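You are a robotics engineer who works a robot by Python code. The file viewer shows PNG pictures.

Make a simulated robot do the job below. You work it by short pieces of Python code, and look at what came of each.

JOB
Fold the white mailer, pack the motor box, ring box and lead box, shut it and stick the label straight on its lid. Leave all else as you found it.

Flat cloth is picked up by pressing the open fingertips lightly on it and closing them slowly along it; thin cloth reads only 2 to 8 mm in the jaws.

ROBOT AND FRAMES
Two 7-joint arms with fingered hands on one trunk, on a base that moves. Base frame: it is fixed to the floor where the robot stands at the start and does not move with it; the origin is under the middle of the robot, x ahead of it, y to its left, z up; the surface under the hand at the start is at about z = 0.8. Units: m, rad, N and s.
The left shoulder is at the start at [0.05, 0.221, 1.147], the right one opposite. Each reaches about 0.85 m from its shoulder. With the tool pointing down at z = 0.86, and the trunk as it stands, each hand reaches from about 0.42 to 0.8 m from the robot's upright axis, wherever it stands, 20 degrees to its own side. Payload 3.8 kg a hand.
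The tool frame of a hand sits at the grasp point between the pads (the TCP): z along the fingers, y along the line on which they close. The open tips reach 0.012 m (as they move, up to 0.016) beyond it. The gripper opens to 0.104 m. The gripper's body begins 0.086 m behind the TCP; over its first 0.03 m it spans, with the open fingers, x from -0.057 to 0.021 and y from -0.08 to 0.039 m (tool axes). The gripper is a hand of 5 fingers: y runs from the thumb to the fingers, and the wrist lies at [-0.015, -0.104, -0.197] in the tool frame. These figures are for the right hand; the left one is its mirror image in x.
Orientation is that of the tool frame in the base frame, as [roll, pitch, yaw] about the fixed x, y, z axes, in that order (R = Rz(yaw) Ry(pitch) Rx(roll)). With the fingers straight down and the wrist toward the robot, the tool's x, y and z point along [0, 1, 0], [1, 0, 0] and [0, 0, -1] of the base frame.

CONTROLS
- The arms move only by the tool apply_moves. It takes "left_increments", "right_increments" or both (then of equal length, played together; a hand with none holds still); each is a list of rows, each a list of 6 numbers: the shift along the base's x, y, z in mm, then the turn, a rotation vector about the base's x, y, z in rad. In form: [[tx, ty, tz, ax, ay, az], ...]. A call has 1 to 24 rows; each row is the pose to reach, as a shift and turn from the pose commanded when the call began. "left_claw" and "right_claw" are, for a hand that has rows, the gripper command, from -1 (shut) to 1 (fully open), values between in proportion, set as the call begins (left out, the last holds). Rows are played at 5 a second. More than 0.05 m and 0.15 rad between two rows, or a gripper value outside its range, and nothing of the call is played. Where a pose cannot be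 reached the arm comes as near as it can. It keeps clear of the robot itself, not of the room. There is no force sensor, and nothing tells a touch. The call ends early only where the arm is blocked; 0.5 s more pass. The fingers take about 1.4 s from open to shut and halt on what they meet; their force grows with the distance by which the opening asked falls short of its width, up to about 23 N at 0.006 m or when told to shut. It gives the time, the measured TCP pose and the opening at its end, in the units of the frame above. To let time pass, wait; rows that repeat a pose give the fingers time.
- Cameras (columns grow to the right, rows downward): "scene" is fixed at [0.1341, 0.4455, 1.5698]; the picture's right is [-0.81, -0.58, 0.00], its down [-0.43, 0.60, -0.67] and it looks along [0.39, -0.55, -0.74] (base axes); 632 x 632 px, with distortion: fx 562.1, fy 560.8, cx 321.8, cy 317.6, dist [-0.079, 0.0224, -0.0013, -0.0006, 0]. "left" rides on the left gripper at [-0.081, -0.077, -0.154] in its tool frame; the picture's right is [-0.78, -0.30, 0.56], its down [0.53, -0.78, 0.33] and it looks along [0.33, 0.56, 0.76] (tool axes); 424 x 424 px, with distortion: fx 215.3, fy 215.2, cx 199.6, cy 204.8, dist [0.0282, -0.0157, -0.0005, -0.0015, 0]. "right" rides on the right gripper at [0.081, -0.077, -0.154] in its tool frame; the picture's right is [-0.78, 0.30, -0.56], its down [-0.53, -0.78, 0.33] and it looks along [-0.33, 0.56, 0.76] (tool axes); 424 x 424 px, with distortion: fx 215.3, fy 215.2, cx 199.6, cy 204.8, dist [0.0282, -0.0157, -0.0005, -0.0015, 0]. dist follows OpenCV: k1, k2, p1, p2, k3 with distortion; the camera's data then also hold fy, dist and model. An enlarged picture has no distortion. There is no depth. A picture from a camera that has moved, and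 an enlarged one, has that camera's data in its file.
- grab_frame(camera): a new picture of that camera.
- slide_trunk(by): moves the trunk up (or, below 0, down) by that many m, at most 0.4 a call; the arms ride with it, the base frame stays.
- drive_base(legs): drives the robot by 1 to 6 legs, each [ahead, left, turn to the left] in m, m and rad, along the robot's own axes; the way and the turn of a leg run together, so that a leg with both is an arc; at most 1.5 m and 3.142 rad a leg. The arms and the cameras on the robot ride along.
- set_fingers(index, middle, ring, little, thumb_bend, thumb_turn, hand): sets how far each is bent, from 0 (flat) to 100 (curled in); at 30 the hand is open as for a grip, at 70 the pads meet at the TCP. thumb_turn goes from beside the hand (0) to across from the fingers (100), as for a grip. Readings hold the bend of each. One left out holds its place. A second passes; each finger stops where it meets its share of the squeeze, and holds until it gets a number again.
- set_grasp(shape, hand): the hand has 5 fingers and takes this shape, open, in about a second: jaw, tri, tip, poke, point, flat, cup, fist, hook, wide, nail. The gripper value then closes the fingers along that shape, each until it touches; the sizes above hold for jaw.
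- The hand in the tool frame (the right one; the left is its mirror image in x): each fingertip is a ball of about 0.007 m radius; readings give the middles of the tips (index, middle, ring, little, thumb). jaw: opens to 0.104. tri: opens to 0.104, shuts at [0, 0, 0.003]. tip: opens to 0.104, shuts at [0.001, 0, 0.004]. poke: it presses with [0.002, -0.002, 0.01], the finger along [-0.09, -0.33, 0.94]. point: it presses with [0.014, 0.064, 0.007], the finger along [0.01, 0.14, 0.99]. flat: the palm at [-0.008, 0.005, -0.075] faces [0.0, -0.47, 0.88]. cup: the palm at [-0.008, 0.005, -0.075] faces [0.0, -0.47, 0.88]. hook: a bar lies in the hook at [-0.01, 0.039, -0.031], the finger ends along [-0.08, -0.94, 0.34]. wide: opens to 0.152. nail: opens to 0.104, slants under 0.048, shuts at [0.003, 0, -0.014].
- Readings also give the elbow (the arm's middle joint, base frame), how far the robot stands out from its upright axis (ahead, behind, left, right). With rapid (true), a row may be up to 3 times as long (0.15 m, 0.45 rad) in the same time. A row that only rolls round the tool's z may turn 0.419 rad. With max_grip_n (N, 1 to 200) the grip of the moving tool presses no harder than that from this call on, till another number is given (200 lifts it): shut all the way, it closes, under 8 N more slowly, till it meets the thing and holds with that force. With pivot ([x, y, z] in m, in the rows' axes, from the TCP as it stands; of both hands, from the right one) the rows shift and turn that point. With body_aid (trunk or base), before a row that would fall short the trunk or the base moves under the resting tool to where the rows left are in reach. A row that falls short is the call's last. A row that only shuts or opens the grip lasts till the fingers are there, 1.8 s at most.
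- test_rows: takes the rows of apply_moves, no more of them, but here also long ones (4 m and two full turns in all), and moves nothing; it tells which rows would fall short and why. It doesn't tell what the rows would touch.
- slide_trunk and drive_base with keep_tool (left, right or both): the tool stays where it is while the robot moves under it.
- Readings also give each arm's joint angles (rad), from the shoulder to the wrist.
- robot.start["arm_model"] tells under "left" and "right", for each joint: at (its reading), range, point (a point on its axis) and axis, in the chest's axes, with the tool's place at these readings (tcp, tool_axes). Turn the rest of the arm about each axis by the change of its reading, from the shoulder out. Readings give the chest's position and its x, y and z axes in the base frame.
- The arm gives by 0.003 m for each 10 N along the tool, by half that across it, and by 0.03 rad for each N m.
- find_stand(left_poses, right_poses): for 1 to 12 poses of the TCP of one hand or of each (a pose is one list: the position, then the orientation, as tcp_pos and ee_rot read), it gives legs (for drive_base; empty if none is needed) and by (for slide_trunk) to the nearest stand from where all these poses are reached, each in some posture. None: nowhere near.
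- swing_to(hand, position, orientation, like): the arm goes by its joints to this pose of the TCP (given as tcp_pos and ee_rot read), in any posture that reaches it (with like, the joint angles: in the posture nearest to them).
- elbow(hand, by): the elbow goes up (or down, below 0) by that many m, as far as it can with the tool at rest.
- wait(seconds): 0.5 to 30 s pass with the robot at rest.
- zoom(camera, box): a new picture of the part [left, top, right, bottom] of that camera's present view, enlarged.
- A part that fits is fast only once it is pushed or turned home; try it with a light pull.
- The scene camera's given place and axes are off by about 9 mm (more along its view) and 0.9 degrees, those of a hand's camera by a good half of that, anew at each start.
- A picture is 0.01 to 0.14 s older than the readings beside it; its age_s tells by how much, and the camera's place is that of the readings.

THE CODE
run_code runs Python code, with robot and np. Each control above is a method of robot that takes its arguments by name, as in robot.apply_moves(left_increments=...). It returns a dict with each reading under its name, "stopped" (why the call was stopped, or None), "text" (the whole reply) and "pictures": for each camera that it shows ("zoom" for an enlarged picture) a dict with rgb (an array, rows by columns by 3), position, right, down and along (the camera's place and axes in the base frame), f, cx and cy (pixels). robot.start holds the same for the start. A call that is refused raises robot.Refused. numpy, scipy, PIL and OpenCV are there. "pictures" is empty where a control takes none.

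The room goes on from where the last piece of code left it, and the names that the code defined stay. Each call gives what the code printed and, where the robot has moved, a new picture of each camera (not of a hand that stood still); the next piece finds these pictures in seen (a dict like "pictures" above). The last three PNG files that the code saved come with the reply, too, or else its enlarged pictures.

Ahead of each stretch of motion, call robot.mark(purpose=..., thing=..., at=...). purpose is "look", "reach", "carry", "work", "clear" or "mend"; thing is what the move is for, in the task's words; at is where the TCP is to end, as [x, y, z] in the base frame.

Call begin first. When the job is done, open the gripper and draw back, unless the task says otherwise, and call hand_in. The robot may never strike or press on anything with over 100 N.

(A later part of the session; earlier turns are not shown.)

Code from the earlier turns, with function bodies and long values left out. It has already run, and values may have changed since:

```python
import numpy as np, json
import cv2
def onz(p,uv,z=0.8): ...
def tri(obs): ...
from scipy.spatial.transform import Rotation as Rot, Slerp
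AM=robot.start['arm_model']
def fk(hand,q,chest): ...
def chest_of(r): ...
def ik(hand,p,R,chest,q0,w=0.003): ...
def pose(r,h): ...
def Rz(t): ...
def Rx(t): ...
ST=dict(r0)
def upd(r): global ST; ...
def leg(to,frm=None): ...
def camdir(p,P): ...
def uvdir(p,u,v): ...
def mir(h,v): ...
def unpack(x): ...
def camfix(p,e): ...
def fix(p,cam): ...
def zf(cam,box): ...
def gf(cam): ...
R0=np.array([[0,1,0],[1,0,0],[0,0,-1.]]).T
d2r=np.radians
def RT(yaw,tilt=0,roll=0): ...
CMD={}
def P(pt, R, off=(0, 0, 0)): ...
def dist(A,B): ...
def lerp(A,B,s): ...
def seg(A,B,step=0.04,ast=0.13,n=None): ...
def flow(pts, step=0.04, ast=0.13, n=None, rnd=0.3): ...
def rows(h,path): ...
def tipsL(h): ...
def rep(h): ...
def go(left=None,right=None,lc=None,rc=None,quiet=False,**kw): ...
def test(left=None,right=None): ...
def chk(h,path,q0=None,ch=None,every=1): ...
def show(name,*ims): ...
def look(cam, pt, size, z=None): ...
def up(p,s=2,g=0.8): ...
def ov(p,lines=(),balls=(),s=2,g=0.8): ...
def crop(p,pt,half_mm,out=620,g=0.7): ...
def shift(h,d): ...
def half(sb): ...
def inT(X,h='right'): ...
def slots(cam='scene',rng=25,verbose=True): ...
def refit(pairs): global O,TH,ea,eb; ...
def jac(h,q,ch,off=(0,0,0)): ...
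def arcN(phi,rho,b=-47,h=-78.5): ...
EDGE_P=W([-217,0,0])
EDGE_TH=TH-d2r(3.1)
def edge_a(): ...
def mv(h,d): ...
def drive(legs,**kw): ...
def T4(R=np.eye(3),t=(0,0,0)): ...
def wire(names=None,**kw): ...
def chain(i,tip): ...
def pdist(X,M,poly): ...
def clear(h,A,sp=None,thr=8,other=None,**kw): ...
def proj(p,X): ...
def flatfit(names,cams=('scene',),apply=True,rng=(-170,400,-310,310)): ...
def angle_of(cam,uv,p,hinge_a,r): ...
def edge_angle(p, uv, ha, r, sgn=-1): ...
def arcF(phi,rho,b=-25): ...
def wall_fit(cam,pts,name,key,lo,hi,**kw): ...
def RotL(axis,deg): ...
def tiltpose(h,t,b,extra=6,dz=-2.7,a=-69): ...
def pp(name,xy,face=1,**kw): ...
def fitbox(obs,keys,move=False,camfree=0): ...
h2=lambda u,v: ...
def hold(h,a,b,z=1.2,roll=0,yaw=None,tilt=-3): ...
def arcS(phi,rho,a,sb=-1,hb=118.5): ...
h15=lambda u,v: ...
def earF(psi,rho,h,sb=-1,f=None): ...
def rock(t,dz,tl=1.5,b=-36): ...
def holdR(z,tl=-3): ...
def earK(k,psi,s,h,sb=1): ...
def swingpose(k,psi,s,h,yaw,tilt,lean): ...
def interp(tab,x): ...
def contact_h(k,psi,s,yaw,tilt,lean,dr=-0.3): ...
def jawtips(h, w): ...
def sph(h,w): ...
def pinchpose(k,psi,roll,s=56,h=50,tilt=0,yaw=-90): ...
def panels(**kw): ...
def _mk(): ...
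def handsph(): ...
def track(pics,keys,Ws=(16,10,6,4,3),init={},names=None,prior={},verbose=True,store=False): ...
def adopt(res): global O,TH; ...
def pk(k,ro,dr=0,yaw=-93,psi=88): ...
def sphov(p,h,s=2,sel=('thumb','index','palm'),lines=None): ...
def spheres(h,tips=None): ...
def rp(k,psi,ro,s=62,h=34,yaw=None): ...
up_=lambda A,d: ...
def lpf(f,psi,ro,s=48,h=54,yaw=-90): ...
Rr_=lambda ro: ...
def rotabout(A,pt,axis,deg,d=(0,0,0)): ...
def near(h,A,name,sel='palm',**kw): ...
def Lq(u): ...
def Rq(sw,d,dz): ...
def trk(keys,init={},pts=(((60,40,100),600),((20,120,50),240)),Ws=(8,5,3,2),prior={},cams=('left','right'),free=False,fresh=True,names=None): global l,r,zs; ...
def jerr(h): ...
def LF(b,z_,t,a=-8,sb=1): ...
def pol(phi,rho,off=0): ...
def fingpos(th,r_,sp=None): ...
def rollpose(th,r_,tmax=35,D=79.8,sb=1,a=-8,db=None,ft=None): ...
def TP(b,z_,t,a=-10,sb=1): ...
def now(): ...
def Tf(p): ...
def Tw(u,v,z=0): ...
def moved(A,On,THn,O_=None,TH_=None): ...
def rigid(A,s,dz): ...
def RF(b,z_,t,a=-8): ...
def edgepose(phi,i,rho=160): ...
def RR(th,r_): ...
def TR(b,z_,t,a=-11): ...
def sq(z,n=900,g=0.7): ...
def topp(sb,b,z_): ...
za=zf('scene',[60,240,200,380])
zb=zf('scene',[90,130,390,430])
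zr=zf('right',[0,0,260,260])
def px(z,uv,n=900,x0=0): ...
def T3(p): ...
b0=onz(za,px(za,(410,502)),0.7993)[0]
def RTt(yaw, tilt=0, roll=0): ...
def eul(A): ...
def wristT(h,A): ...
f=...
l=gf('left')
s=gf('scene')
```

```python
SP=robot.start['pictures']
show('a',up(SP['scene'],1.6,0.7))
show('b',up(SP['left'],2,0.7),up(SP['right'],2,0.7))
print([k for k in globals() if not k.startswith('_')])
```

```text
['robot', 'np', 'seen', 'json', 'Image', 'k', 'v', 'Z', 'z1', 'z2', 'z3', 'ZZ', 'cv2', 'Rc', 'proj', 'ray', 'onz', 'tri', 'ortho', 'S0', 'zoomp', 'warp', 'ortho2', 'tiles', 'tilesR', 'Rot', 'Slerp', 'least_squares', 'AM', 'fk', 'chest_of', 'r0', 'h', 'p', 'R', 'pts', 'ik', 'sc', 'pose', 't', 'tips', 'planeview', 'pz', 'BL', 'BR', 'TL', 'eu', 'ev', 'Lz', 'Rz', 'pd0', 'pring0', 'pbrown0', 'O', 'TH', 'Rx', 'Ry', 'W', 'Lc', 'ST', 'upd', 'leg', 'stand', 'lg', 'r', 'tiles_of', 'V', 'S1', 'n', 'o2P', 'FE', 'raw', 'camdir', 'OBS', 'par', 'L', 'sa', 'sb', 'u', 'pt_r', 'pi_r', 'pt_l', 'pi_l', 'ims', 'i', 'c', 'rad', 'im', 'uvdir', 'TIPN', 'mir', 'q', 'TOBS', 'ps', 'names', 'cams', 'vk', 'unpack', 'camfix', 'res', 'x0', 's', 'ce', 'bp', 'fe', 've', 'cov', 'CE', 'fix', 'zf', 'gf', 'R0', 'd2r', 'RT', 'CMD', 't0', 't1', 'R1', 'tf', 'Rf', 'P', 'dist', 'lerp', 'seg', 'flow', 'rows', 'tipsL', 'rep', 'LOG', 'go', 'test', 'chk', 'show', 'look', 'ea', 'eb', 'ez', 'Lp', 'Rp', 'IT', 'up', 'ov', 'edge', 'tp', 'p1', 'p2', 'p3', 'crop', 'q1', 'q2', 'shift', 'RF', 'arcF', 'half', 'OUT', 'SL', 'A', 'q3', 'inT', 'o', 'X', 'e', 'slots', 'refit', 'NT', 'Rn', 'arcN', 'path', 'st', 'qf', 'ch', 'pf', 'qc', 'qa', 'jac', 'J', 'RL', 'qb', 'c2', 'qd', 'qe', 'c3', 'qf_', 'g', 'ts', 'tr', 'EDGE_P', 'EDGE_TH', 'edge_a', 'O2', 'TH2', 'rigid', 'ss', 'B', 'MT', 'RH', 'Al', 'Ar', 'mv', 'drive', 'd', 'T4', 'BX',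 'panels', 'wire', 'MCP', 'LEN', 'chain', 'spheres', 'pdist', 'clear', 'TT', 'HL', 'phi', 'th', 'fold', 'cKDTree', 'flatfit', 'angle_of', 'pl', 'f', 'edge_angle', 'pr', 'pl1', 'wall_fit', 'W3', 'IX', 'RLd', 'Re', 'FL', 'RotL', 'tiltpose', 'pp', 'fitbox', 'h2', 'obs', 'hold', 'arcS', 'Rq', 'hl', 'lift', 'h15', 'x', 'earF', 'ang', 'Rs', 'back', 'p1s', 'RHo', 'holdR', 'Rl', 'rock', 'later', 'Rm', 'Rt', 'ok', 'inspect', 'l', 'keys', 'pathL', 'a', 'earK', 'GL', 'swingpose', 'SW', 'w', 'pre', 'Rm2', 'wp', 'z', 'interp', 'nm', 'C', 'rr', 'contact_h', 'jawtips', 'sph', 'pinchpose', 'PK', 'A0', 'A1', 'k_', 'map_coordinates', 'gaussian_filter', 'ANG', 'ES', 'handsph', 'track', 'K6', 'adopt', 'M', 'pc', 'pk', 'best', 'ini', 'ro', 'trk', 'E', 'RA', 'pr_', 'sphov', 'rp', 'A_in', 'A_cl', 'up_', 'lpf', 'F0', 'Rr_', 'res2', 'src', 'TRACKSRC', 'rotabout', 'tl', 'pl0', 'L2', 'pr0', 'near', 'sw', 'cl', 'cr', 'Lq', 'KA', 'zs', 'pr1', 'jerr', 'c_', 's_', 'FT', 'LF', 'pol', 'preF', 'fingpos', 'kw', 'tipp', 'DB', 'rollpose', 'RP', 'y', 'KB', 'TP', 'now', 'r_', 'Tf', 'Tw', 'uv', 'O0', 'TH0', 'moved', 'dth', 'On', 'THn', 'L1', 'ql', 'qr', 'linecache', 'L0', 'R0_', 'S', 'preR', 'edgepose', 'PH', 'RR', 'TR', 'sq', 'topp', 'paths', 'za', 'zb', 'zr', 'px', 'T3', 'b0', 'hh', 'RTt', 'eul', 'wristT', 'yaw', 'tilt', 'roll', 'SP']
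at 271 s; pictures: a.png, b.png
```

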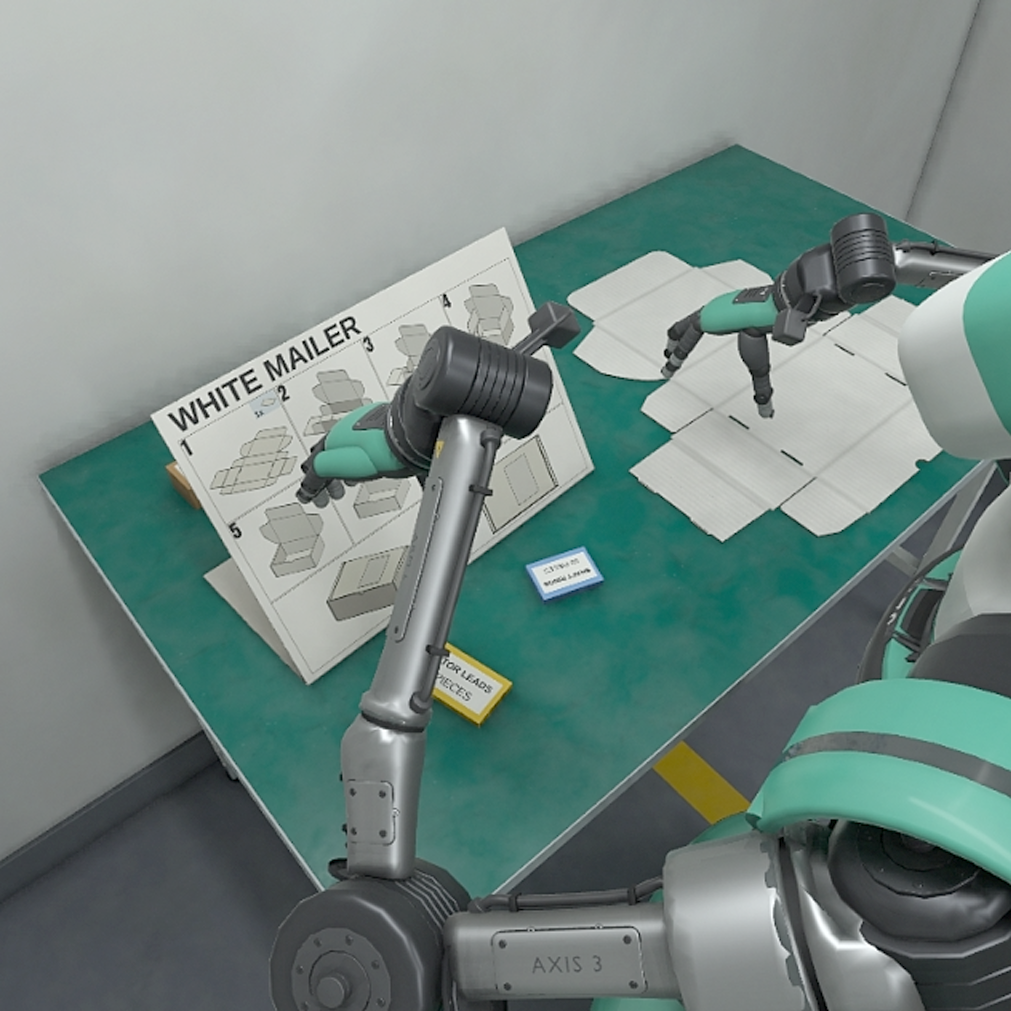

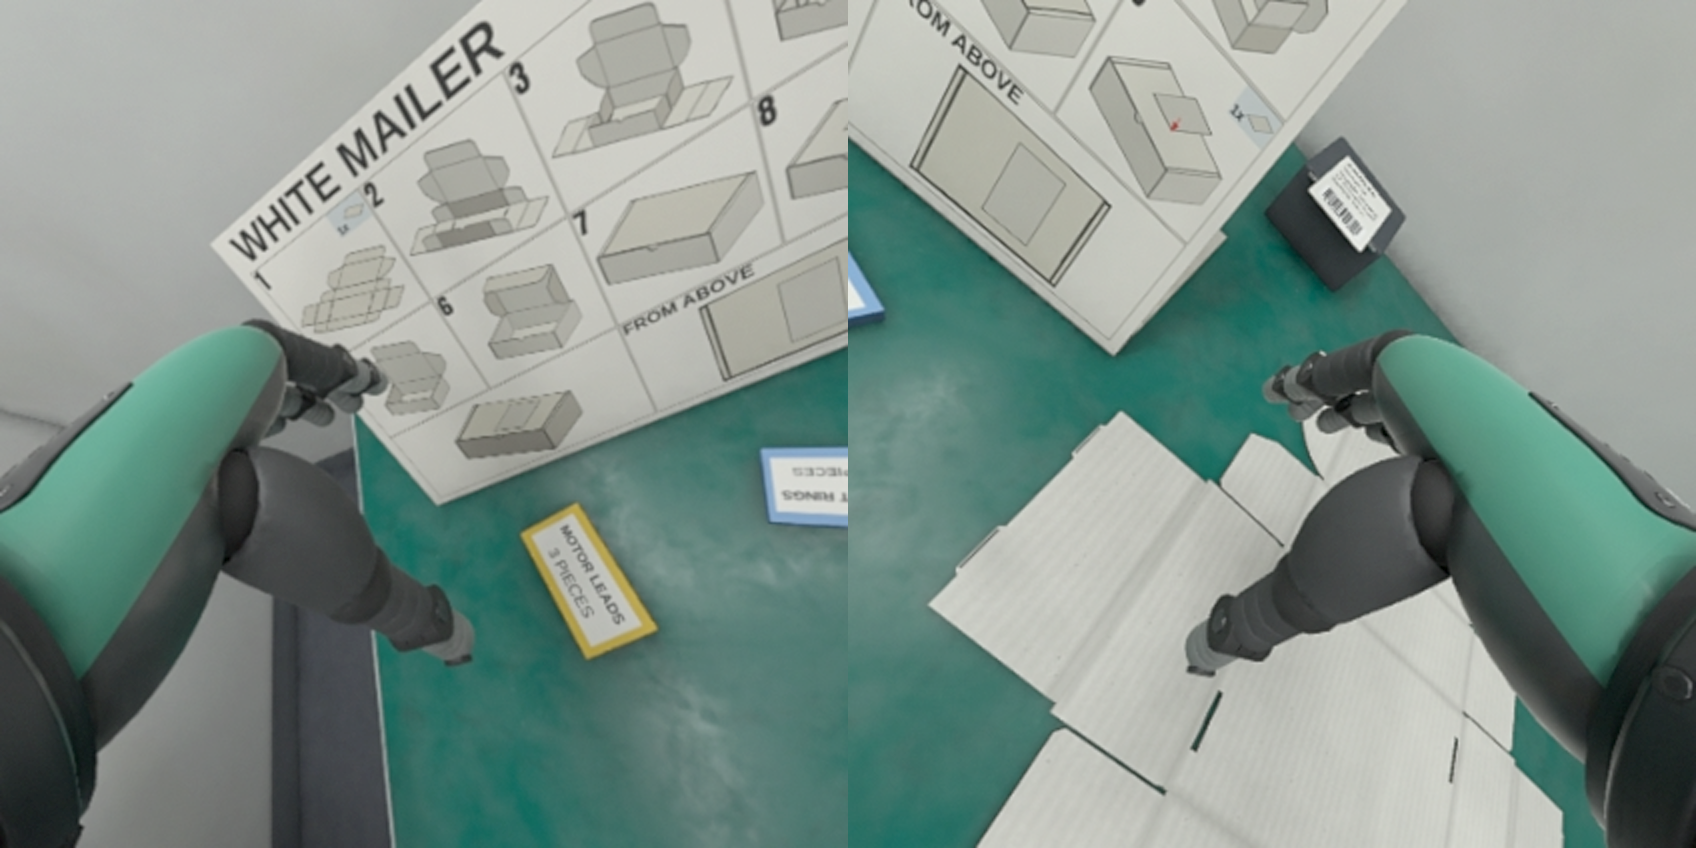

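```python
nm,C,rr=spheres('left');print(sorted(set(nm)));print([(n,c.round(0).tolist(),round(float(x),1)) for n,c,x in zip(nm,C,rr) if not n.startswith(('index','middle','ring','little'))])
BOARD=np.array([[276,744,0],[305,323,0],[459,333,260],[428,754,260.]])
def T3v(X): X=np.atleast_2d(X);return np.c_[((X-[EDGE_P[0],EDGE_P[1],0])@Rz(EDGE_TH))[:,:2]*1000,(X[:,2]-0.7993)*1000]
def dboard(X):
    o=BOARD[0];e1=BOARD[1]-o;L1=np.linalg.norm(e1);e1=e1/L1;e2=BOARD[3]-o;e2=e2-e1*(e2@e1);L2=np.linalg.norm(e2);e2/=L2
    D=X-o;s_=np.clip(D@e1,0,L1);t_=np.clip(D@e2,0,L2);return np.linalg.norm(D-s_[:,None]*e1-t_[:,None]*e2,axis=1)-2
def armsph(h,q,ch):
    p,R,pts=fk(h,q,ch);m=AM[h];Rr=np.eye(3)
    for i in range(5): ax=np.array(m['axis'][i]);Rr=Rr@Rot.from_rotvec(ax/np.linalg.norm(ax)*(q[i]-m['at'][i])).as_matrix()
    a6=ch[1]@Rr@np.array(m['axis'][5])
    N=['fore']*9+['wrist']*3+['elbow']+['upper']*4
    X=np.vstack([np.linspace(pts[4],pts[5],9),pts[5]+np.outer([-.022,0,.022],a6),pts[3],np.linspace(pts[1],pts[3],4)])
    return N,X,np.r_[[34]*9,[45]*3,70,[50]*4]
def chest_at(u,v,hd,dz=0):
    x,y,h=ST['robot x, y, heading'];cp,cR=chest_of(ST);Rm=Rz(EDGE_TH+d2r(hd)-h);b=Tw(u,v)
    rel=cp-[x,y,0];return (np.array([b[0],b[1],0])+Rm@rel+[0,0,dz],Rm@cR)
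def roomchk(h,path,ch=None,q0=None,w=80,every=1,quiet=False):
    ch=ch or chest_of(ST);q=np.array(q0 if q0 is not None else ST[h+'_joint angles']);nm,C,rr=sph(h,w);out=[]
    for i,(p,R) in enumerate(path):
        q,e=ik(h,p,R,ch,q);N,X,r2=armsph(h,q,ch);Y=T3v(np.vstack([X,C/1000@R.T+p]));rad=np.r_[r2,rr];NN=N+list(nm)
        d=dboard(Y)-rad;j=d.argmin();dt=Y[:,2]-rad;dt[(Y[:,0]<-rad)|(Y[:,1]>839+rad)]=999;k=dt.argmin();out.append(d[j])
        if not quiet and(i%every==0 or i==len(path)-1): print(i,T3(p).round(0),q.round(2),'e%.1f'%(e*1000),'board',NN[j],round(d[j]),'table',NN[k],round(dt[k]),'elb',Y[12].round(0))
    return q
for st_ in[(-235,520,-30),(-215,500,-25),(-225,560,-20)]:
    ch=chest_at(*st_);print('--',st_)
    Rg=RTt(4,8,35)
    path=flow([(Tw(230,815,130),Rg),(Tw(420,820,100),Rg),(Tw(560,780,80),Rg),(Tw(584,680,65),Rg),(Tw(584,680,25),Rg)],n=8)
    roomchk('left',[(Tw(230,815,130),Rg)]+path,ch,q0=[0.3,0.9,-0.3,2.2,1.2,-1,0])
```

```text
['cam', 'index0', 'index1', 'index2', 'indexT', 'little0', 'little1', 'little2', 'littleT', 'middle0', 'middle1', 'middle2', 'middleT', 'palm', 'ring0', 'ring1', 'ring2', 'ringT', 'thumb0', 'thumb1', 'thumb2', 'thumbT', 'wrist']
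[('thumb0', [-4.0, -27.0, -98.0], 16.0), ('thumb0', [-4.0, -30.0, -86.0], 17.0), ('thumb0', [-3.0, -32.0, -74.0], 16.5), ('thumb0', [-3.0, -35.0, -62.0], 14.5), ('thumb1', [-2.0, -38.0, -50.0], 12.0), ('thumb1', [-2.0, -37.0, -42.0], 11.4), ('thumb1', [-1.0, -37.0, -34.0], 10.8), ('thumb1', [-1.0, -37.0, -25.0], 10.1), ('thumb2', [-1.0, -37.0, -17.0], 9.5), ('thumb2', [-1.0, -34.0, -12.0], 9.2), ('thumb2', [-0.0, -31.0, -7.0], 9.0), ('thumb2', [-0.0, -28.0, -2.0], 8.8), ('thumbT', [0.0, -25.0, 4.0], 8.5), ('palm', [-11.0, 19.0, -82.0], 13.6), ('palm', [-9.0, 6.0, -90.0], 14.3), ('palm', [-8.0, -7.0, -98.0], 15.0), ('palm', [-6.0, -20.0, -106.0], 15.6), ('palm', [-5.0, -32.0, -114.0], 16.3), ('palm', [-3.0, -45.0, -122.0], 17.0), ('palm', [8.0, 20.0, -85.0], 13.6), ('palm', [8.0, 7.0, -93.0], 14.3), ('palm', [9.0, -6.0, -100.0], 15.0), ('palm', [10.0, -19.0, -107.0], 15.6), ('palm', [10.0, -32.0, -115.0], 16.3), ('palm', [11.0, -45.0, -122.0], 17.0), ('palm', [26.0, 16.0, -87.0], 13.6), ('palm', [26.0, 4.0, -94.0], 14.3), ('palm', [26.0, -8.0, -101.0], 15.0), ('palm', [26.0, -21.0, -108.0], 15.6), ('palm', [26.0, -33.0, -115.0], 16.3), ('palm', [25.0, -45.0, -122.0], 17.0), ('palm', [43.0, 10.0, -89.0], 13.6), ('palm', [42.0, -1.0, -95.0], 14.3), ('palm', [41.0, -12.0, -102.0], 15.0), ('palm', [40.0, -23.0, -109.0], 15.6), ('palm', [39.0, -34.0, -115.0], 16.3), ('palm', [38.0, -45.0, -122.0], 17.0), ('wrist', [15.0, -64.0, -143.0], 40.0), ('wrist', [15.0, -74.0, -156.0], 40.0), ('wrist', [15.0, -84.0, -170.0], 40.0), ('wrist', [15.0, -94.0, -184.0], 40.0), ('wrist', [15.0, -104.0, -197.0], 52.0), ('cam', [-20.0, -75.0, -165.0], 12.0), ('cam', [-36.0, -77.0, -165.0], 12.0), ('cam', [-52.0, -80.0, -164.0], 12.0), ('cam', [-69.0, -82.0, -164.0], 12.0), ('cam', [-85.0, -84.0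, -164.0], 22.0)]
-- (-235, 520, -30)
0 [230. 815. 130.] [-0.42  0.15  1.32  2.33  1.31 -1.4   0.18] e0.1 board indexT 84 table ringT 110 elb [-174.  823.  102.]
1 [288. 817. 121.] [-0.34  0.3   1.19  2.18  1.22 -1.35  0.22] e0.0 board indexT 58 table ringT 100 elb [-128.  844.  101.]
2 [346. 818. 112.] [-0.24  0.44  1.08  2.    1.15 -1.29  0.23] e0.0 board thumbT 58 table ringT 91 elb [-80. 857. 106.]
3 [404. 818. 103.] [-0.12  0.57  0.95  1.79  1.11 -1.22  0.22] e0.0 board thumbT 54 table elbow 47 elb [-33. 864. 117.]
4 [461. 808.  94.] [ 0.04  0.67  0.8   1.58  1.08 -1.15  0.2 ] e0.0 board cam 69 table elbow 60 elb [ 15. 861. 130.]
5 [517. 792.  86.] [ 0.26  0.74  0.61  1.34  1.05 -1.08  0.16] e0.0 board cam 26 table ringT 66 elb [ 63. 847. 148.]
6 [563. 760.  77.] [ 0.5   0.74  0.44  1.14  0.98 -1.01  0.13] e0.0 board cam 10 table ringT 57 elb [103. 819. 162.]
7 [578. 704.  68.] [ 0.58  0.67  0.34  1.13  0.88 -0.96  0.22] e0.0 board wrist 1 table ringT 48 elb [115. 793. 158.]
8 [584. 680.  25.] [ 0.61  0.61  0.29  1.03  0.86 -0.86  0.17] e0.0 board fore 0 table ringT 5 elb [117. 774. 150.]
-- (-215, 500, -25)
0 [230. 815. 130.] [-0.41  0.19  1.27  2.32  1.33 -1.42  0.16] e0.1 board indexT 84 table ringT 110 elb [-171.  814.  102.]
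1 [288. 817. 121.] [-0.32  0.33  1.14  2.17  1.24 -1.36  0.2 ] e0.0 board indexT 58 table ringT 100 elb [-126.  836.  101.]
2 [346. 818. 112.] [-0.21  0.47  1.01  1.99  1.17 -1.3   0.21] e0.0 board thumbT 58 table ringT 91 elb [-79. 850. 107.]
3 [404. 818. 103.] [-0.08  0.58  0.87  1.79  1.13 -1.23  0.2 ] e0.0 board thumbT 54 table elbow 47 elb [-32. 858. 117.]
4 [461. 808.  94.] [ 0.1   0.67  0.71  1.58  1.09 -1.16  0.18] e0.0 board cam 69 table elbow 60 elb [ 16. 855. 130.]
5 [517. 792.  86.] [ 0.33  0.72  0.53  1.35  1.05 -1.1   0.14] e0.0 board cam 26 table ringT 66 elb [ 65. 840. 146.]
6 [563. 760.  77.] [ 0.55  0.7   0.37  1.15  0.98 -1.03  0.11] e0.0 board cam 10 table ringT 57 elb [105. 813. 160.]
7 [578. 704.  68.] [ 0.62  0.63  0.27  1.15  0.87 -0.98  0.2 ] e0.0 board wrist 1 table ringT 48 elb [116. 787. 154.]
8 [584. 680.  25.] [ 0.64  0.56  0.24  1.06  0.86 -0.88  0.15] e0.0 board fore -1 table ringT 5 elb [117. 769. 147.]
-- (-225, 560, -20)
0 [230. 815. 130.] [-0.36  0.25  0.97  2.44  1.13 -1.34  0.35] e0.1 board indexT 84 table ringT 110 elb [-185.  882.   96.]
1 [288. 817. 121.] [-0.23  0.38  0.84  2.26  1.05 -1.3   0.38] e0.0 board indexT 58 table ringT 100 elb [-134.  899.   94.]
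2 [346. 818. 112.] [-0.08  0.49  0.71  2.07  0.99 -1.25  0.38] e0.0 board thumbT 58 table ringT 91 elb [-84. 908.  99.]
3 [404. 818. 103.] [ 0.09  0.57  0.58  1.85  0.96 -1.19  0.35] e0.0 board thumbT 54 table elbow 38 elb [-35. 908. 108.]
4 [461. 808.  94.] [ 0.3   0.6   0.43  1.62  0.92 -1.14  0.31] e0.0 board cam 69 table elbow 50 elb [ 14. 896. 120.]
5 [517. 792.  86.] [ 0.53  0.59  0.3   1.36  0.87 -1.07  0.25] e0.0 board cam 26 table ringT 66 elb [ 62. 873. 138.]
6 [563. 760.  77.] [ 0.74  0.54  0.18  1.11  0.81 -1.    0.2 ] e0.0 board cam 10 table ringT 57 elb [101. 842. 159.]
7 [578. 704.  68.] [ 0.81  0.45  0.11  1.06  0.71 -0.93  0.27] e0.0 board wrist 0 table ringT 48 elb [114. 813. 161.]
8 [584. 680.  25.] [ 0.83  0.4   0.08  0.93  0.7  -0.81  0.21] e0.0 board fore 5 table ringT 5 elb [116. 795. 159.]
at 271 s; pictures: none, as the robot has not moved
```

```python
def carry_pose(A,frm,to):
    # pose A riding along with the base from stand frm (u,v,hd) to stand to
    a=Tw(frm[0],frm[1]);b=Tw(to[0],to[1]);Rm=Rz(d2r(to[2]-frm[2]));return (b+Rm@(A[0]-a),Rm@A[1])
def stand_now():
    x,y,h=ST['robot x, y, heading'];return (*Tf((x,y)),np.degrees(h-EDGE_TH))
S_now=stand_now();print(np.round(S_now,1))
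for st_ in[(-235,520,-30),(-225,560,-20)]:
  for yaw,tilt,roll in[(4,0,35),(4,0,42),(-8,0,35),(-8,5,35),(-16,5,30)]:
    ch=chest_at(*st_);Rg=RTt(yaw,tilt,roll);print('--',st_,yaw,tilt,roll)
    ready=(Tw(300,815,150),Rg);ready0=carry_pose(ready,st_,S_now)
    q=roomchk('left',flow([CMD['left'],up_(CMD['left'],[-20,20,50]),ready0],n=8),quiet=True)
    path=flow([ready,(Tw(450,820,110),Rg),(Tw(570,790,80),Rg),(Tw(584,688,65),Rg),(Tw(584,688,26),Rg)],n=8)
    roomchk('left',[ready]+path,ch,q0=q,every=4)
```

```text
[-430.     0.6   -0.5]
-- (-235, 520, -30) 4 0 35
0 [300. 815. 150.] [-0.33  0.51  1.19  2.07  1.3  -1.48  0.32] e0.0 board indexT 52 table ringT 124 elb [-87. 884. 127.]
4 [498. 808.  98.] [ 0.22  0.9   0.57  1.27  1.23 -1.18  0.16] e0.0 board cam 53 table ringT 72 elb [ 67. 877. 180.]
8 [584. 688.  26.] [ 0.76  0.71  0.15  0.83  1.02 -0.95  0.08] e0.0 board fore 17 table ringT 0 elb [143. 782. 186.]
-- (-235, 520, -30) 4 0 42
0 [300. 815. 150.] [-0.36  0.5   1.21  2.02  1.42 -1.43  0.31] e0.0 board indexT 52 table ringT 122 elb [-95. 884. 128.]
4 [498. 808.  98.] [ 0.22  0.89  0.59  1.21  1.35 -1.16  0.11] e0.0 board cam 73 table ringT 70 elb [ 67. 876. 178.]
8 [584. 688.  26.] [ 0.77  0.71  0.19  0.75  1.16 -0.94 -0.01] e0.0 board fore 28 table ringT -2 elb [144. 782. 187.]
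-- (-235, 520, -30) -8 0 35
0 [300. 815. 150.] [-0.32  0.61  1.18  1.94  1.45 -1.54  0.14] e0.0 board indexT 43 table elbow 72 elb [-67. 898. 142.]
4 [498. 808.  98.] [ 0.39  0.97  0.44  1.04  1.4  -1.28 -0.13] e0.1 board cam 68 table ringT 72 elb [ 95. 873. 204.]
8 [584. 688.  26.] [ 1.11  0.72  0.06  0.34  1.14 -1.04 -0.39] e0.2 board fore 19 table ringT 0 elb [183. 760. 247.]
-- (-235, 520, -30) -8 5 35
0 [300. 815. 150.] [-0.33  0.54  1.2   1.99  1.43 -1.47  0.12] e0.0 board indexT 45 table ringT 128 elb [-82. 888. 131.]
4 [498. 808.  98.] [ 0.28  0.92  0.54  1.15  1.37 -1.21 -0.1 ] e0.1 board cam 67 table ringT 76 elb [ 78. 875. 187.]
8 [584. 688.  26.] [ 0.86  0.71  0.15  0.65  1.16 -0.99 -0.26] e0.0 board fore 24 table ringT 4 elb [156. 775. 202.]
-- (-235, 520, -30) -16 5 30
0 [300. 815. 150.] [-0.31  0.6   1.17  1.95  1.45 -1.54 -0.  ] e0.0 board indexT 40 table elbow 69 elb [-66. 895. 139.]
4 [498. 808.  98.] [ 0.38  0.96  0.45  1.06  1.39 -1.28 -0.27] e0.1 board cam 65 table ringT 78 elb [ 94. 872. 202.]
8 [584. 688.  26.] [ 1.06  0.72  0.08  0.41  1.15 -1.04 -0.5 ] e0.1 board fore 18 table ringT 6 elb [179. 762. 238.]
-- (-225, 560, -20) 4 0 35
0 [300. 815. 150.] [-0.27  0.68  0.83  2.16  1.24 -1.32  0.52] e0.0 board indexT 52 table ringT 124 elb [-99. 964. 143.]
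4 [498. 808.  98.] [ 0.54  0.82  0.14  1.3   1.14 -1.12  0.29] e0.0 board cam 53 table ringT 72 elb [ 64. 921. 177.]
8 [584. 688.  26.] [ 1.    0.5  -0.13  0.7   0.95 -0.88  0.14] e0.0 board fore 23 table ringT 0 elb [143. 809. 200.]
-- (-225, 560, -20) 4 0 42
0 [300. 815. 150.] [-0.3   0.66  0.86  2.11  1.35 -1.26  0.49] e0.0 board indexT 52 table ringT 122 elb [-109.  962.  141.]
4 [498. 808.  98.] [ 0.52  0.81  0.17  1.25  1.27 -1.09  0.24] e0.0 board cam 73 table ringT 70 elb [ 61. 921. 174.]
8 [584. 688.  26.] [ 1.    0.5  -0.08  0.62  1.1  -0.86  0.03] e0.0 board fore 37 table ringT -2 elb [143. 809. 202.]
-- (-225, 560, -20) -8 0 35
0 [300. 815. 150.] [-0.24  0.78  0.81  2.02  1.44 -1.35  0.3 ] e0.0 board indexT 43 table ringT 124 elb [-82. 978. 160.]
4 [498. 808.  98.] [ 0.7   0.84  0.04  1.09  1.31 -1.22 -0.01] e0.1 board cam 68 table ringT 72 elb [ 89. 914. 197.]
8 [584. 688.  26.] [ 1.3   0.47 -0.16  0.19  1.15 -0.91 -0.36] e5.9 board fore 27 table ringT 0 elb [175. 786. 268.]
-- (-225, 560, -20) -8 5 35
0 [300. 815. 150.] [-0.27  0.7   0.84  2.08  1.38 -1.29  0.3 ] e0.0 board indexT 45 table ringT 128 elb [-97. 967. 147.]
4 [498. 808.  98.] [ 0.58  0.82  0.13  1.2   1.29 -1.14  0.02] e0.1 board cam 67 table ringT 76 elb [ 72. 918. 182.]
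8 [584. 688.  26.] [ 1.11  0.49 -0.11  0.48  1.13 -0.89 -0.24] e0.1 board fore 33 table ringT 4 elb [156. 801. 224.]
-- (-225, 560, -20) -16 5 30
0 [300. 815. 150.] [-0.23  0.77  0.81  2.03  1.43 -1.35  0.17] e0.0 board indexT 40 table ringT 130 elb [-81. 975. 158.]
4 [498. 808.  98.] [ 0.69  0.83  0.05  1.11  1.31 -1.22 -0.15] e0.1 board cam 65 table ringT 78 elb [ 88. 913. 196.]
8 [584. 688.  26.] [ 1.3   0.46 -0.15  0.2   1.15 -0.91 -0.51] e4.6 board fore 26 table ringT 6 elb [175. 785. 268.]
at 271 s; pictures: none, as the robot has not moved
```

```python
z1=zf('scene',[500,470,632,602]);z2=zf('right',[0,110,100,210]);z3=zf('scene',[200,532,300,632]);z4=zf('left',[324,80,424,180])
show('a',sq(z1),sq(z2));show('b',sq(z3),sq(z4))
```

```text
at 271 s; pictures: a.png, b.png
```

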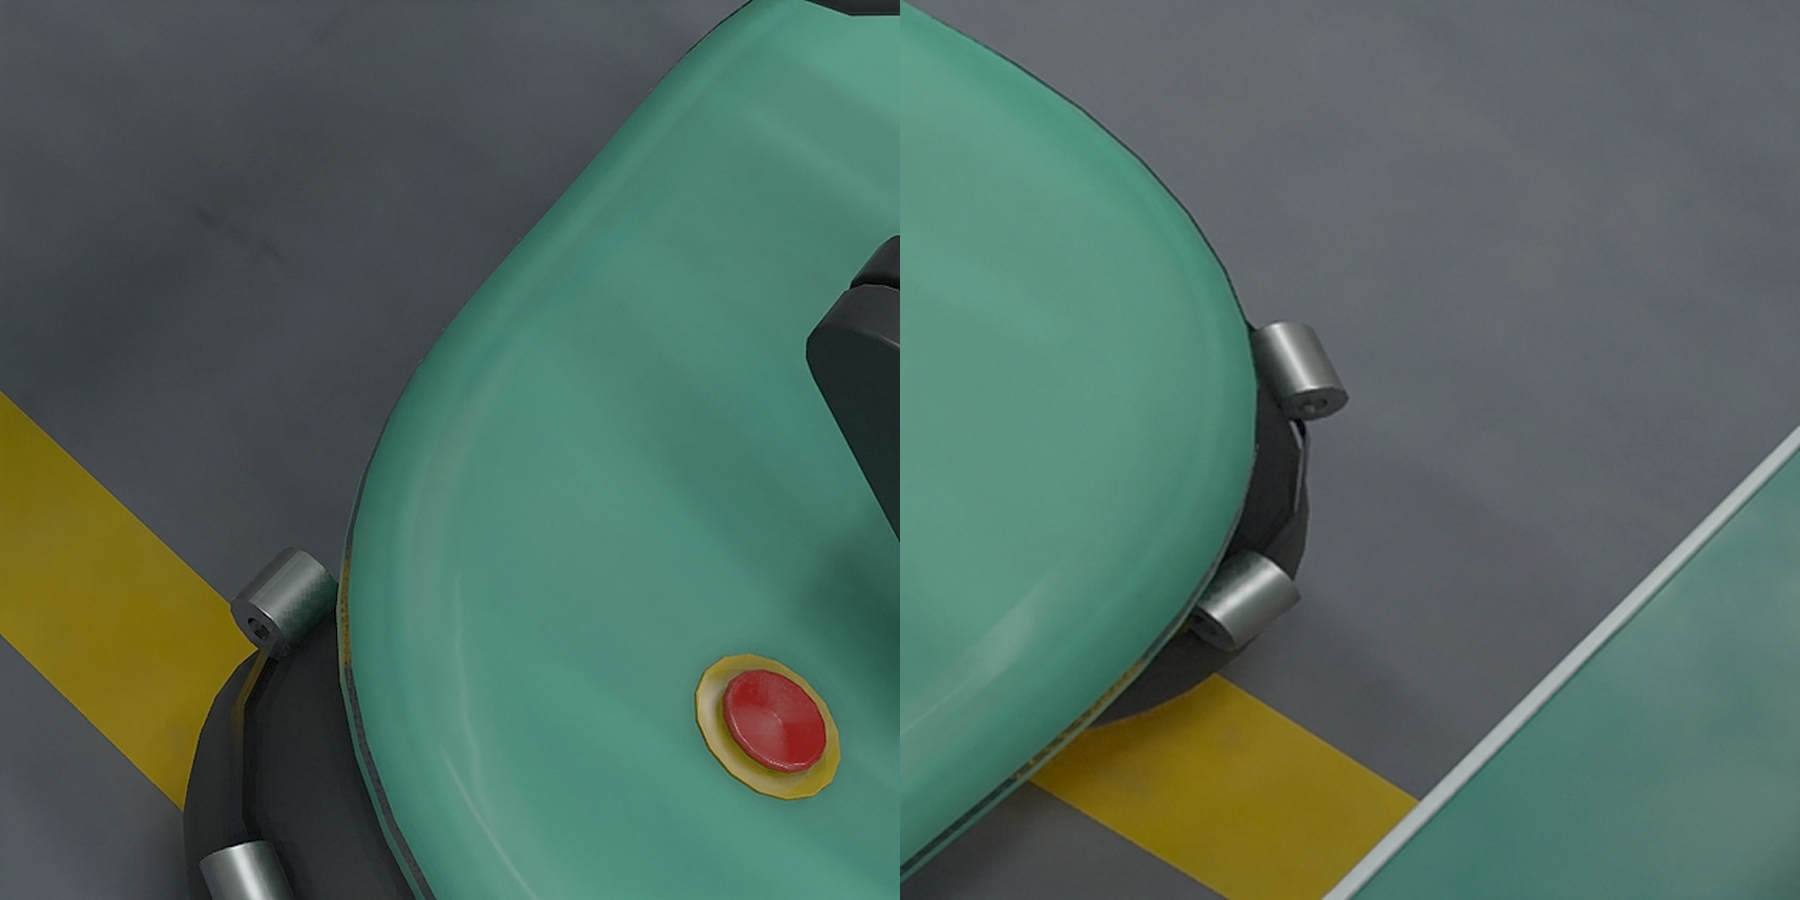

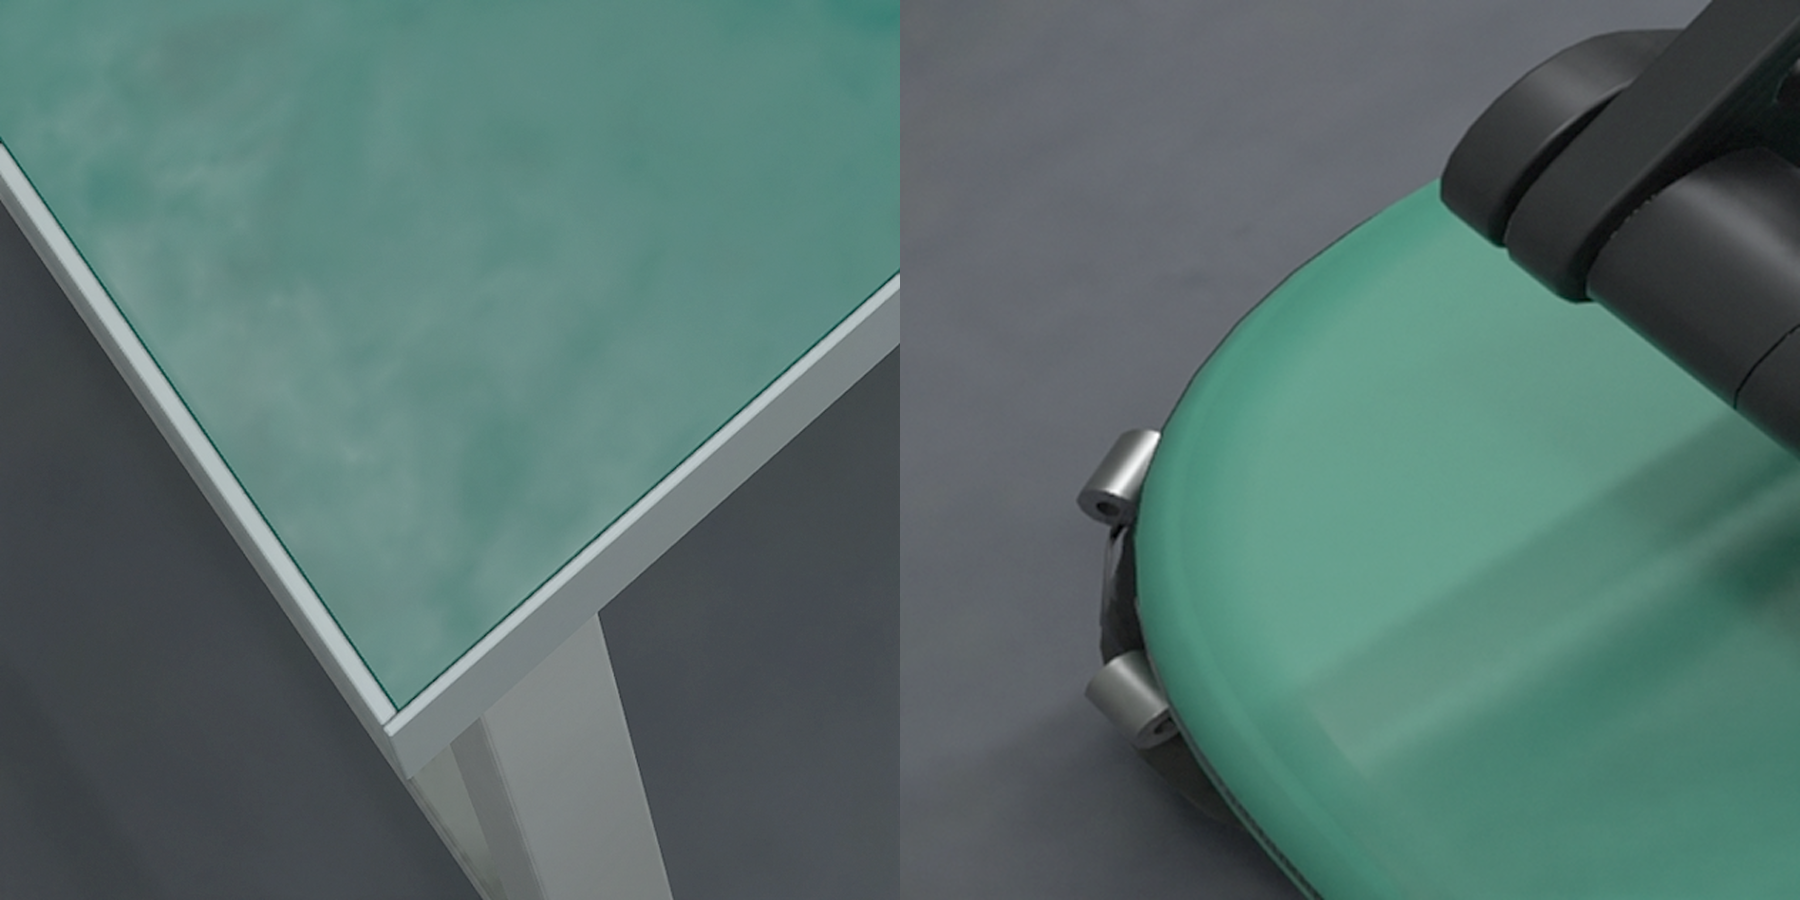

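```python
x,y,hd=ST['robot x, y, heading']
def RB(p): return ((np.array(p)-[x,y,0])@Rz(hd)*1000).round(0)
X,e=tri([(z1,px(z1,(285,598))),(z2,px(z2,(1245,600),x0=900))]);print(RB(X),e);zc=X[2]
X,e=tri([(z1,px(z1,(248,875))),(z2,px(z2,(1297,368),x0=900))]);print(RB(X),e)
print('right side',RB(onz(z4,px(z4,(1120,475),x0=900),zc)[0]),RB(onz(z4,px(z4,(1130,698),x0=900),zc)[0]))
for uv in[(185,810),(200,730),(250,660)]: print('skirt',RB(onz(z1,px(z1,uv),0.03)[0]))
for uv in[(420,360),(550,205),(690,50)]: print('shell',RB(onz(z1,px(z1,uv),0.2)[0]))
for uv in[(905,3),(1020,65),(1140,158)]: print('shell side',RB(onz(z2,px(z2,uv,x0=900),0.2)[0]))
# leg: vertical edges -> bearing lines from the camera
for uv in[(598,612),(672,898),(482,718),(547,898),(450,742),(520,898)]:
    print(uv,[T3(onz(z3,px(z3,uv),zz)[0]).round(0).tolist() for zz in(0.72,0.65)])
# knee of the folding leg
for uv in[(1442,185),(1505,245),(1580,300)]: print('knee',[RB(onz(z4,px(z4,uv,x0=900),zz)[0]).tolist() for zz in(0.3,0.45,0.6)])
print('knee scene',[RB(onz(z1,px(z1,(808,345)),zz)[0]).tolist() for zz in(0.3,0.45,0.6)])
```

```text
[211. 179. 157.] [0.0006865706772371525, 0.0006865706772371325]
[160. 273. 163.] [0.0019961472079833074, 0.0019961472079833057]
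right side [ 161. -277.  157.] [ 214. -179.  157.]
skirt [188. 215.  30.]
skirt [202. 185.  30.]
skirt [205. 146.  30.]
shell [229.  84. 200.]
shell [231. -10. 200.]
shell [ 231. -114.  200.]
shell side [-12. 287. 200.]
shell side [ 27. 294. 200.]
shell side [ 77. 291. 200.]
(598, 612) [[13.0, 804.0, -79.0], [31.0, 797.0, -149.0]]
(672, 898) [[-28.0, 820.0, -79.0], [-13.0, 814.0, -149.0]]
(482, 718) [[13.0, 828.0, -79.0], [31.0, 823.0, -149.0]]
(547, 898) [[-15.0, 835.0, -79.0], [1.0, 831.0, -149.0]]
(450, 742) [[14.0, 834.0, -79.0], [31.0, 829.0, -149.0]]
(520, 898) [[-12.0, 838.0, -79.0], [4.0, 834.0, -149.0]]
knee [[76.0, -228.0, 300.0], [151.0, -129.0, 450.0], [226.0, -30.0, 600.0]]
knee [[78.0, -194.0, 300.0], [152.0, -101.0, 450.0], [227.0, -9.0, 600.0]]
knee [[77.0, -160.0, 300.0], [152.0, -74.0, 450.0], [226.0, 11.0, 600.0]]
knee scene [[141.0, 30.0, 300.0], [150.0, 132.0, 450.0], [159.0, 233.0, 600.0]]
at 271 s; pictures: none, as the robot has not moved
```

```python
SM=(-222,522,-35)
Rg=RTt(2,2,37)
ready=(Tw(440,852,125),Rg);ready0=carry_pose(ready,SM,S_now);print(T3(ready0[0]))
cl=CMD['left'];cr=CMD['right']
pl=flow([cl,up_(cl,[-8,12,40]),(Tw(40,400,140),lerp(cl,ready0,0.5)[1]),ready0],step=0.045,ast=0.14)
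idle=(Tw(-20,-150,165),RTt(25,10,0))
pr=flow([cr,up_(cr,[-8,-5,40]),idle],n=10)
print(len(pl))
q=roomchk('left',pl,every=3);chk('right',pr,every=3);test(left=pl,right=pr+[pr[-1]]*(len(pl)-len(pr)))
print([clear('left',A,sp=sph('left',70),thr=8) for A in pl[:6]]);print([clear('right',A,sp=sph('right',70),thr=8) for A in pr[:6]])
b=Tw(SM[0],SM[1]);lg=leg((b[0],b[1],EDGE_TH+d2r(SM[2])));print(lg)
def along(lg,s_):
    x,y,h=ST['robot x, y, heading'];t=lg[2]*s_;M=np.array([[np.sin(t),-(1-np.cos(t))],[1-np.cos(t),np.sin(t)]])/lg[2] if abs(lg[2])>1e-6 else np.eye(2)*s_
    p=np.array([x,y])+Rz(h)[:2,:2]@M@lg[:2];return (*Tf(p),np.degrees(h+t-EDGE_TH))
for s_ in(0.25,0.5,0.65,0.8,0.9,1):
    st_=along(lg,s_);print(np.round(st_),'R',T3(carry_pose(idle,S_now,st_)[0]).round(0),end=' ');roomchk('left',[carry_pose(ready0,S_now,st_)],chest_at(*st_),q0=q)
path=flow([ready,(Tw(560,810,85),Rg),(Tw(584,690,65),Rg),(Tw(584,690,26),Rg)],n=6)
roomchk('left',path,chest_at(*SM),q0=q)
```

```text
[-71.276 647.451 125.   ]
17
0 [ 97. 209. 120.] [ 0.98  0.73 -0.55  1.49  1.55 -1.63 -1.01] e0.0 board thumbT 239 table middleT 106 elb [-194.  404.  214.]
3 [ 78. 272. 130.] [ 0.73  0.94 -0.32  1.62  1.66 -1.46 -0.78] e0.0 board littleT 222 table thumbT 111 elb [-257.  452.  214.]
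6 [ 55. 348. 136.] [ 0.29  1.11  0.08  1.7   1.77 -1.27 -0.58] e0.0 board littleT 225 table thumbT 114 elb [-331.  483.  224.]
9 [ 25. 430. 137.] [-0.08  0.98  0.57  1.73  1.68 -1.27 -0.37] e0.0 board ringT 245 table ringT 127 elb [-388.  473.  195.]
12 [-15. 522. 133.] [-0.24  0.85  0.87  1.69  1.58 -1.28 -0.17] e0.0 board ringT 276 table ringT 117 elb [-427.  456.  176.]
15 [-57. 616. 127.] [-0.31  0.8   1.05  1.57  1.48 -1.26  0.04] e0.0 board indexT 313 table fore 999 elb [-447.  450.  174.]
16 [-71. 647. 125.] [-0.32  0.81  1.1   1.52  1.44 -1.25  0.12] e0.0 board indexT 324 table fore 999 elb [-450.  451.  177.]
0 [ 1.07  0.4  -0.58  1.36  1.36 -1.69 -1.  ] e0.0 elb [-297. -352.  201.] wr [  -7. -250.  319.]
3 [ 0.83  0.56 -0.43  1.81  1.25 -1.55 -0.55] e0.0 elb [-354. -394.  167.] wr [ -95. -270.  329.]
6 [ 0.56  0.67 -0.27  2.2   1.04 -1.48 -0.09] e0.0 elb [-416. -421.  145.] wr [-192. -271.  335.]
9 [ 0.4   0.67 -0.16  2.46  0.78 -1.59  0.32] e13.1 elb [-450. -422.  131.] wr [-262. -258.  346.]
right hand would fall short: row 10, 11, 12, 13, 14, 15, 16, 17 (row 10: joint 4 at its end (1 is at the shoulder); short by 0.005 m and 0.035 rad; the last pose is in reach with the trunk moved by 0.05 m; with body_aid the robot looks for a place from which the rows are in reach)
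left fingertips at the last pose, as now bent (base frame): [[0.232, 0.185, 0.927], [0.226, 0.198, 0.917], [0.221, 0.212, 0.909], [0.215, 0.231, 0.91], [0.187, 0.169, 0.922]]
right fingertips at the last pose, as now bent (base frame): [[0.112, -0.597, 0.964], [0.114, -0.613, 0.965], [0.12, -0.629, 0.969], [0.122, -0.644, 0.982], [0.067, -0.613, 0.958]]
[[], [], [], [], [], []]
[[], [], [], [], [], []]
[0.0396998728049729, 0.568573667415673, -0.6020346770344183]
[-408.  141.   -9.] R [-25. -69. 165.] 0 [ 43. 727. 125.] [-0.32  0.81  1.1   1.52  1.44 -1.25  0.12] e0.0 board indexT 215 table ringT 100 elb [-360.  590.  177.]
[-366.  277.  -18.] R [-19.  12. 165.] 0 [169. 788. 125.] [-0.32  0.81  1.1   1.52  1.44 -1.25  0.12] e0.0 board indexT 116 table ringT 100 elb [-251.  714.  177.]
[-330.  355.  -23.] R [ -9.  59. 165.] 0 [248. 816. 125.] [-0.32  0.81  1.1   1.52  1.44 -1.25  0.12] e0.0 board indexT 76 table middleT 107 elb [-177.  779.  177.]
[-288.  429.  -28.] R [  5. 106. 165.] 0 [329. 836. 125.] [-0.32  0.81  1.1   1.52  1.44 -1.25  0.12] e0.0 board indexT 80 table thumbT 112 elb [-97. 838. 177.]
[-257.  477.  -32.] R [ 17. 136. 165.] 0 [384. 846. 125.] [-0.32  0.81  1.1   1.52  1.44 -1.25  0.12] e0.0 board thumbT 79 table elbow 107 elb [-41. 873. 177.]
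[-222.  522.  -35.] R [ 31. 166. 165.] 0 [440. 852. 125.] [-0.32  0.81  1.1   1.52  1.44 -1.25  0.12] e0.0 board thumbT 94 table elbow 107 elb [ 17. 905. 177.]
0 [483. 837. 111.] [-0.21  0.9   0.93  1.37  1.44 -1.16  0.1 ] e0.0 board cam 94 table middleT 92 elb [ 51. 899. 188.]
1 [525. 822.  97.] [-0.01  0.99  0.71  1.18  1.45 -1.09  0.05] e0.0 board cam 71 table ringT 71 elb [ 88. 886. 201.]
2 [560. 794.  83.] [ 0.23  1.01  0.49  1.03  1.42 -1.04  0.03] e0.1 board cam 53 table ringT 58 elb [120. 864. 206.]
3 [572. 750.  75.] [ 0.32  0.97  0.37  1.07  1.36 -0.99  0.12] e0.0 board cam 34 table ringT 50 elb [129. 849. 198.]
4 [581. 704.  66.] [ 0.4   0.93  0.26  1.09  1.27 -0.94  0.2 ] e0.0 board wrist 27 table ringT 40 elb [137. 832. 190.]
5 [584. 690.  26.] [ 0.44  0.86  0.22  1.02  1.26 -0.88  0.14] e0.0 board fore 33 table ringT 1 elb [139. 816. 178.]
at 271 s; pictures: scene
```

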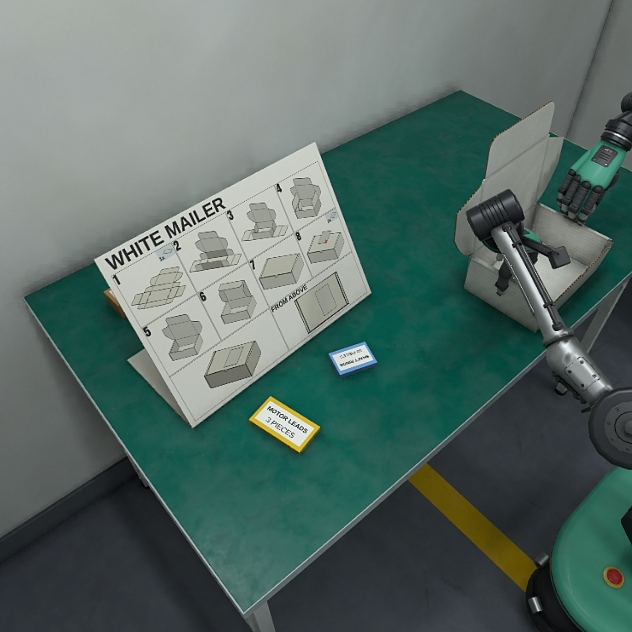

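```python
idle=(Tw(0,-270,165),RTt(40,10,0))
pr=flow([cr,up_(cr,[-8,-5,40]),idle],n=10)
chk('right',pr,every=5)
robot.mark(purpose='reach',thing='motor box',at=Tw(584,690,26).tolist())
r_=go(left=pl,right=pr,lc=84/52-1,rc=1)
if not r_.get('stopped'):
    drive([lg]);print(np.round(stand_now(),1),T3(pose(ST,'left')[0]).round(1),T3(CMD['left'][0]).round(1))
```

```text
0 [ 1.08  0.38 -0.58  1.33  1.35 -1.68 -1.02] e0.0 elb [-295. -348.  202.] wr [  -1. -250.  314.]
5 [ 0.66  0.72 -0.23  1.91  1.35 -1.53 -0.56] e0.0 elb [-403. -435.  167.] wr [-133. -346.  333.]
9 [ 0.16  0.77  0.32  2.24  1.28 -1.48 -0.28] e0.0 elb [-507. -449.  144.] wr [-247. -405.  341.]
TEXT ["left joints allow a turn about the tool's z of: [1.222, -2.618]", "right joints allow a turn about the tool's z of: [2.618, -3.142]"]
left tcp [-158.5  607.5  125.4] err [-1.3 -1.   0.4] rot [-1. -0.  3.] w 0.0856 bend [38.0, 37.0, 38.0, 38.0, 37.0, 98.0] q [-0.454, 0.838, 1.115, 1.534, 1.529, -1.166, 0.133]
right tcp [-144.3 -310.6  165.2] err [0.9 1.1 0.2] rot [-1. -7. -4.] w 0.1042 bend [30.0, 30.0, 30.0, 30.0, 30.0, 97.0] q [0.08, 0.897, 0.34, 2.255, 1.344, -1.353, -0.251]
['clock: 279.1', 'trunk travel left (down, up): [-0.224, 0.232]', 'robot x, y, heading: [0.0328, 0.1003, -0.817]', 'stands out: [0.511, 0.369, 0.74, 0.532]', 'chest position: [0.0417, 0.0925, 1.1524]', 'chest axes: [[0.6792, -0.7202, -0.1417], [0.7275, 0.6861, 0.0004], [0.0969, -0.1033, 0.9899]]']
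[-226.   530.4  -34.6] [434.1 863.9 125.7] [434.  863.9 125. ]
at 279 s; pictures: scene, right, left
```

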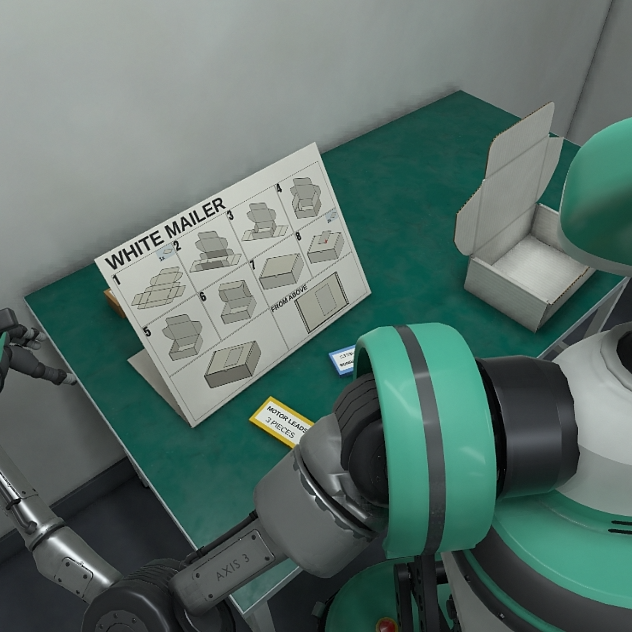

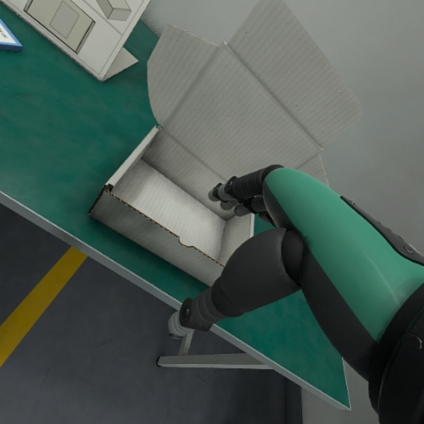

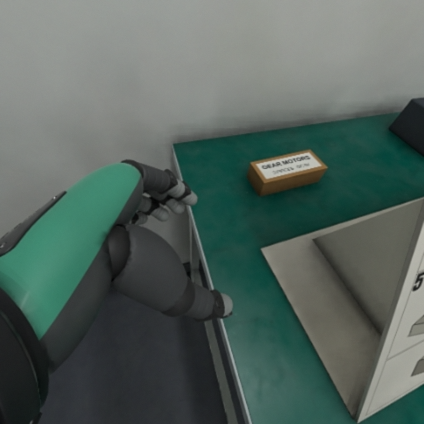

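```python
lm=gf('left');zm=zf('left',[238,122,338,222]);zs1=zf('scene',[70,255,170,355]);zg=zf('left',[250,170,424,344])
show('a',sq(zm),sq(zs1));show('b',sq(zg),sq(zf('left',[350,80,424,154])))
```

```text
at 279 s; pictures: a.png, b.png
```

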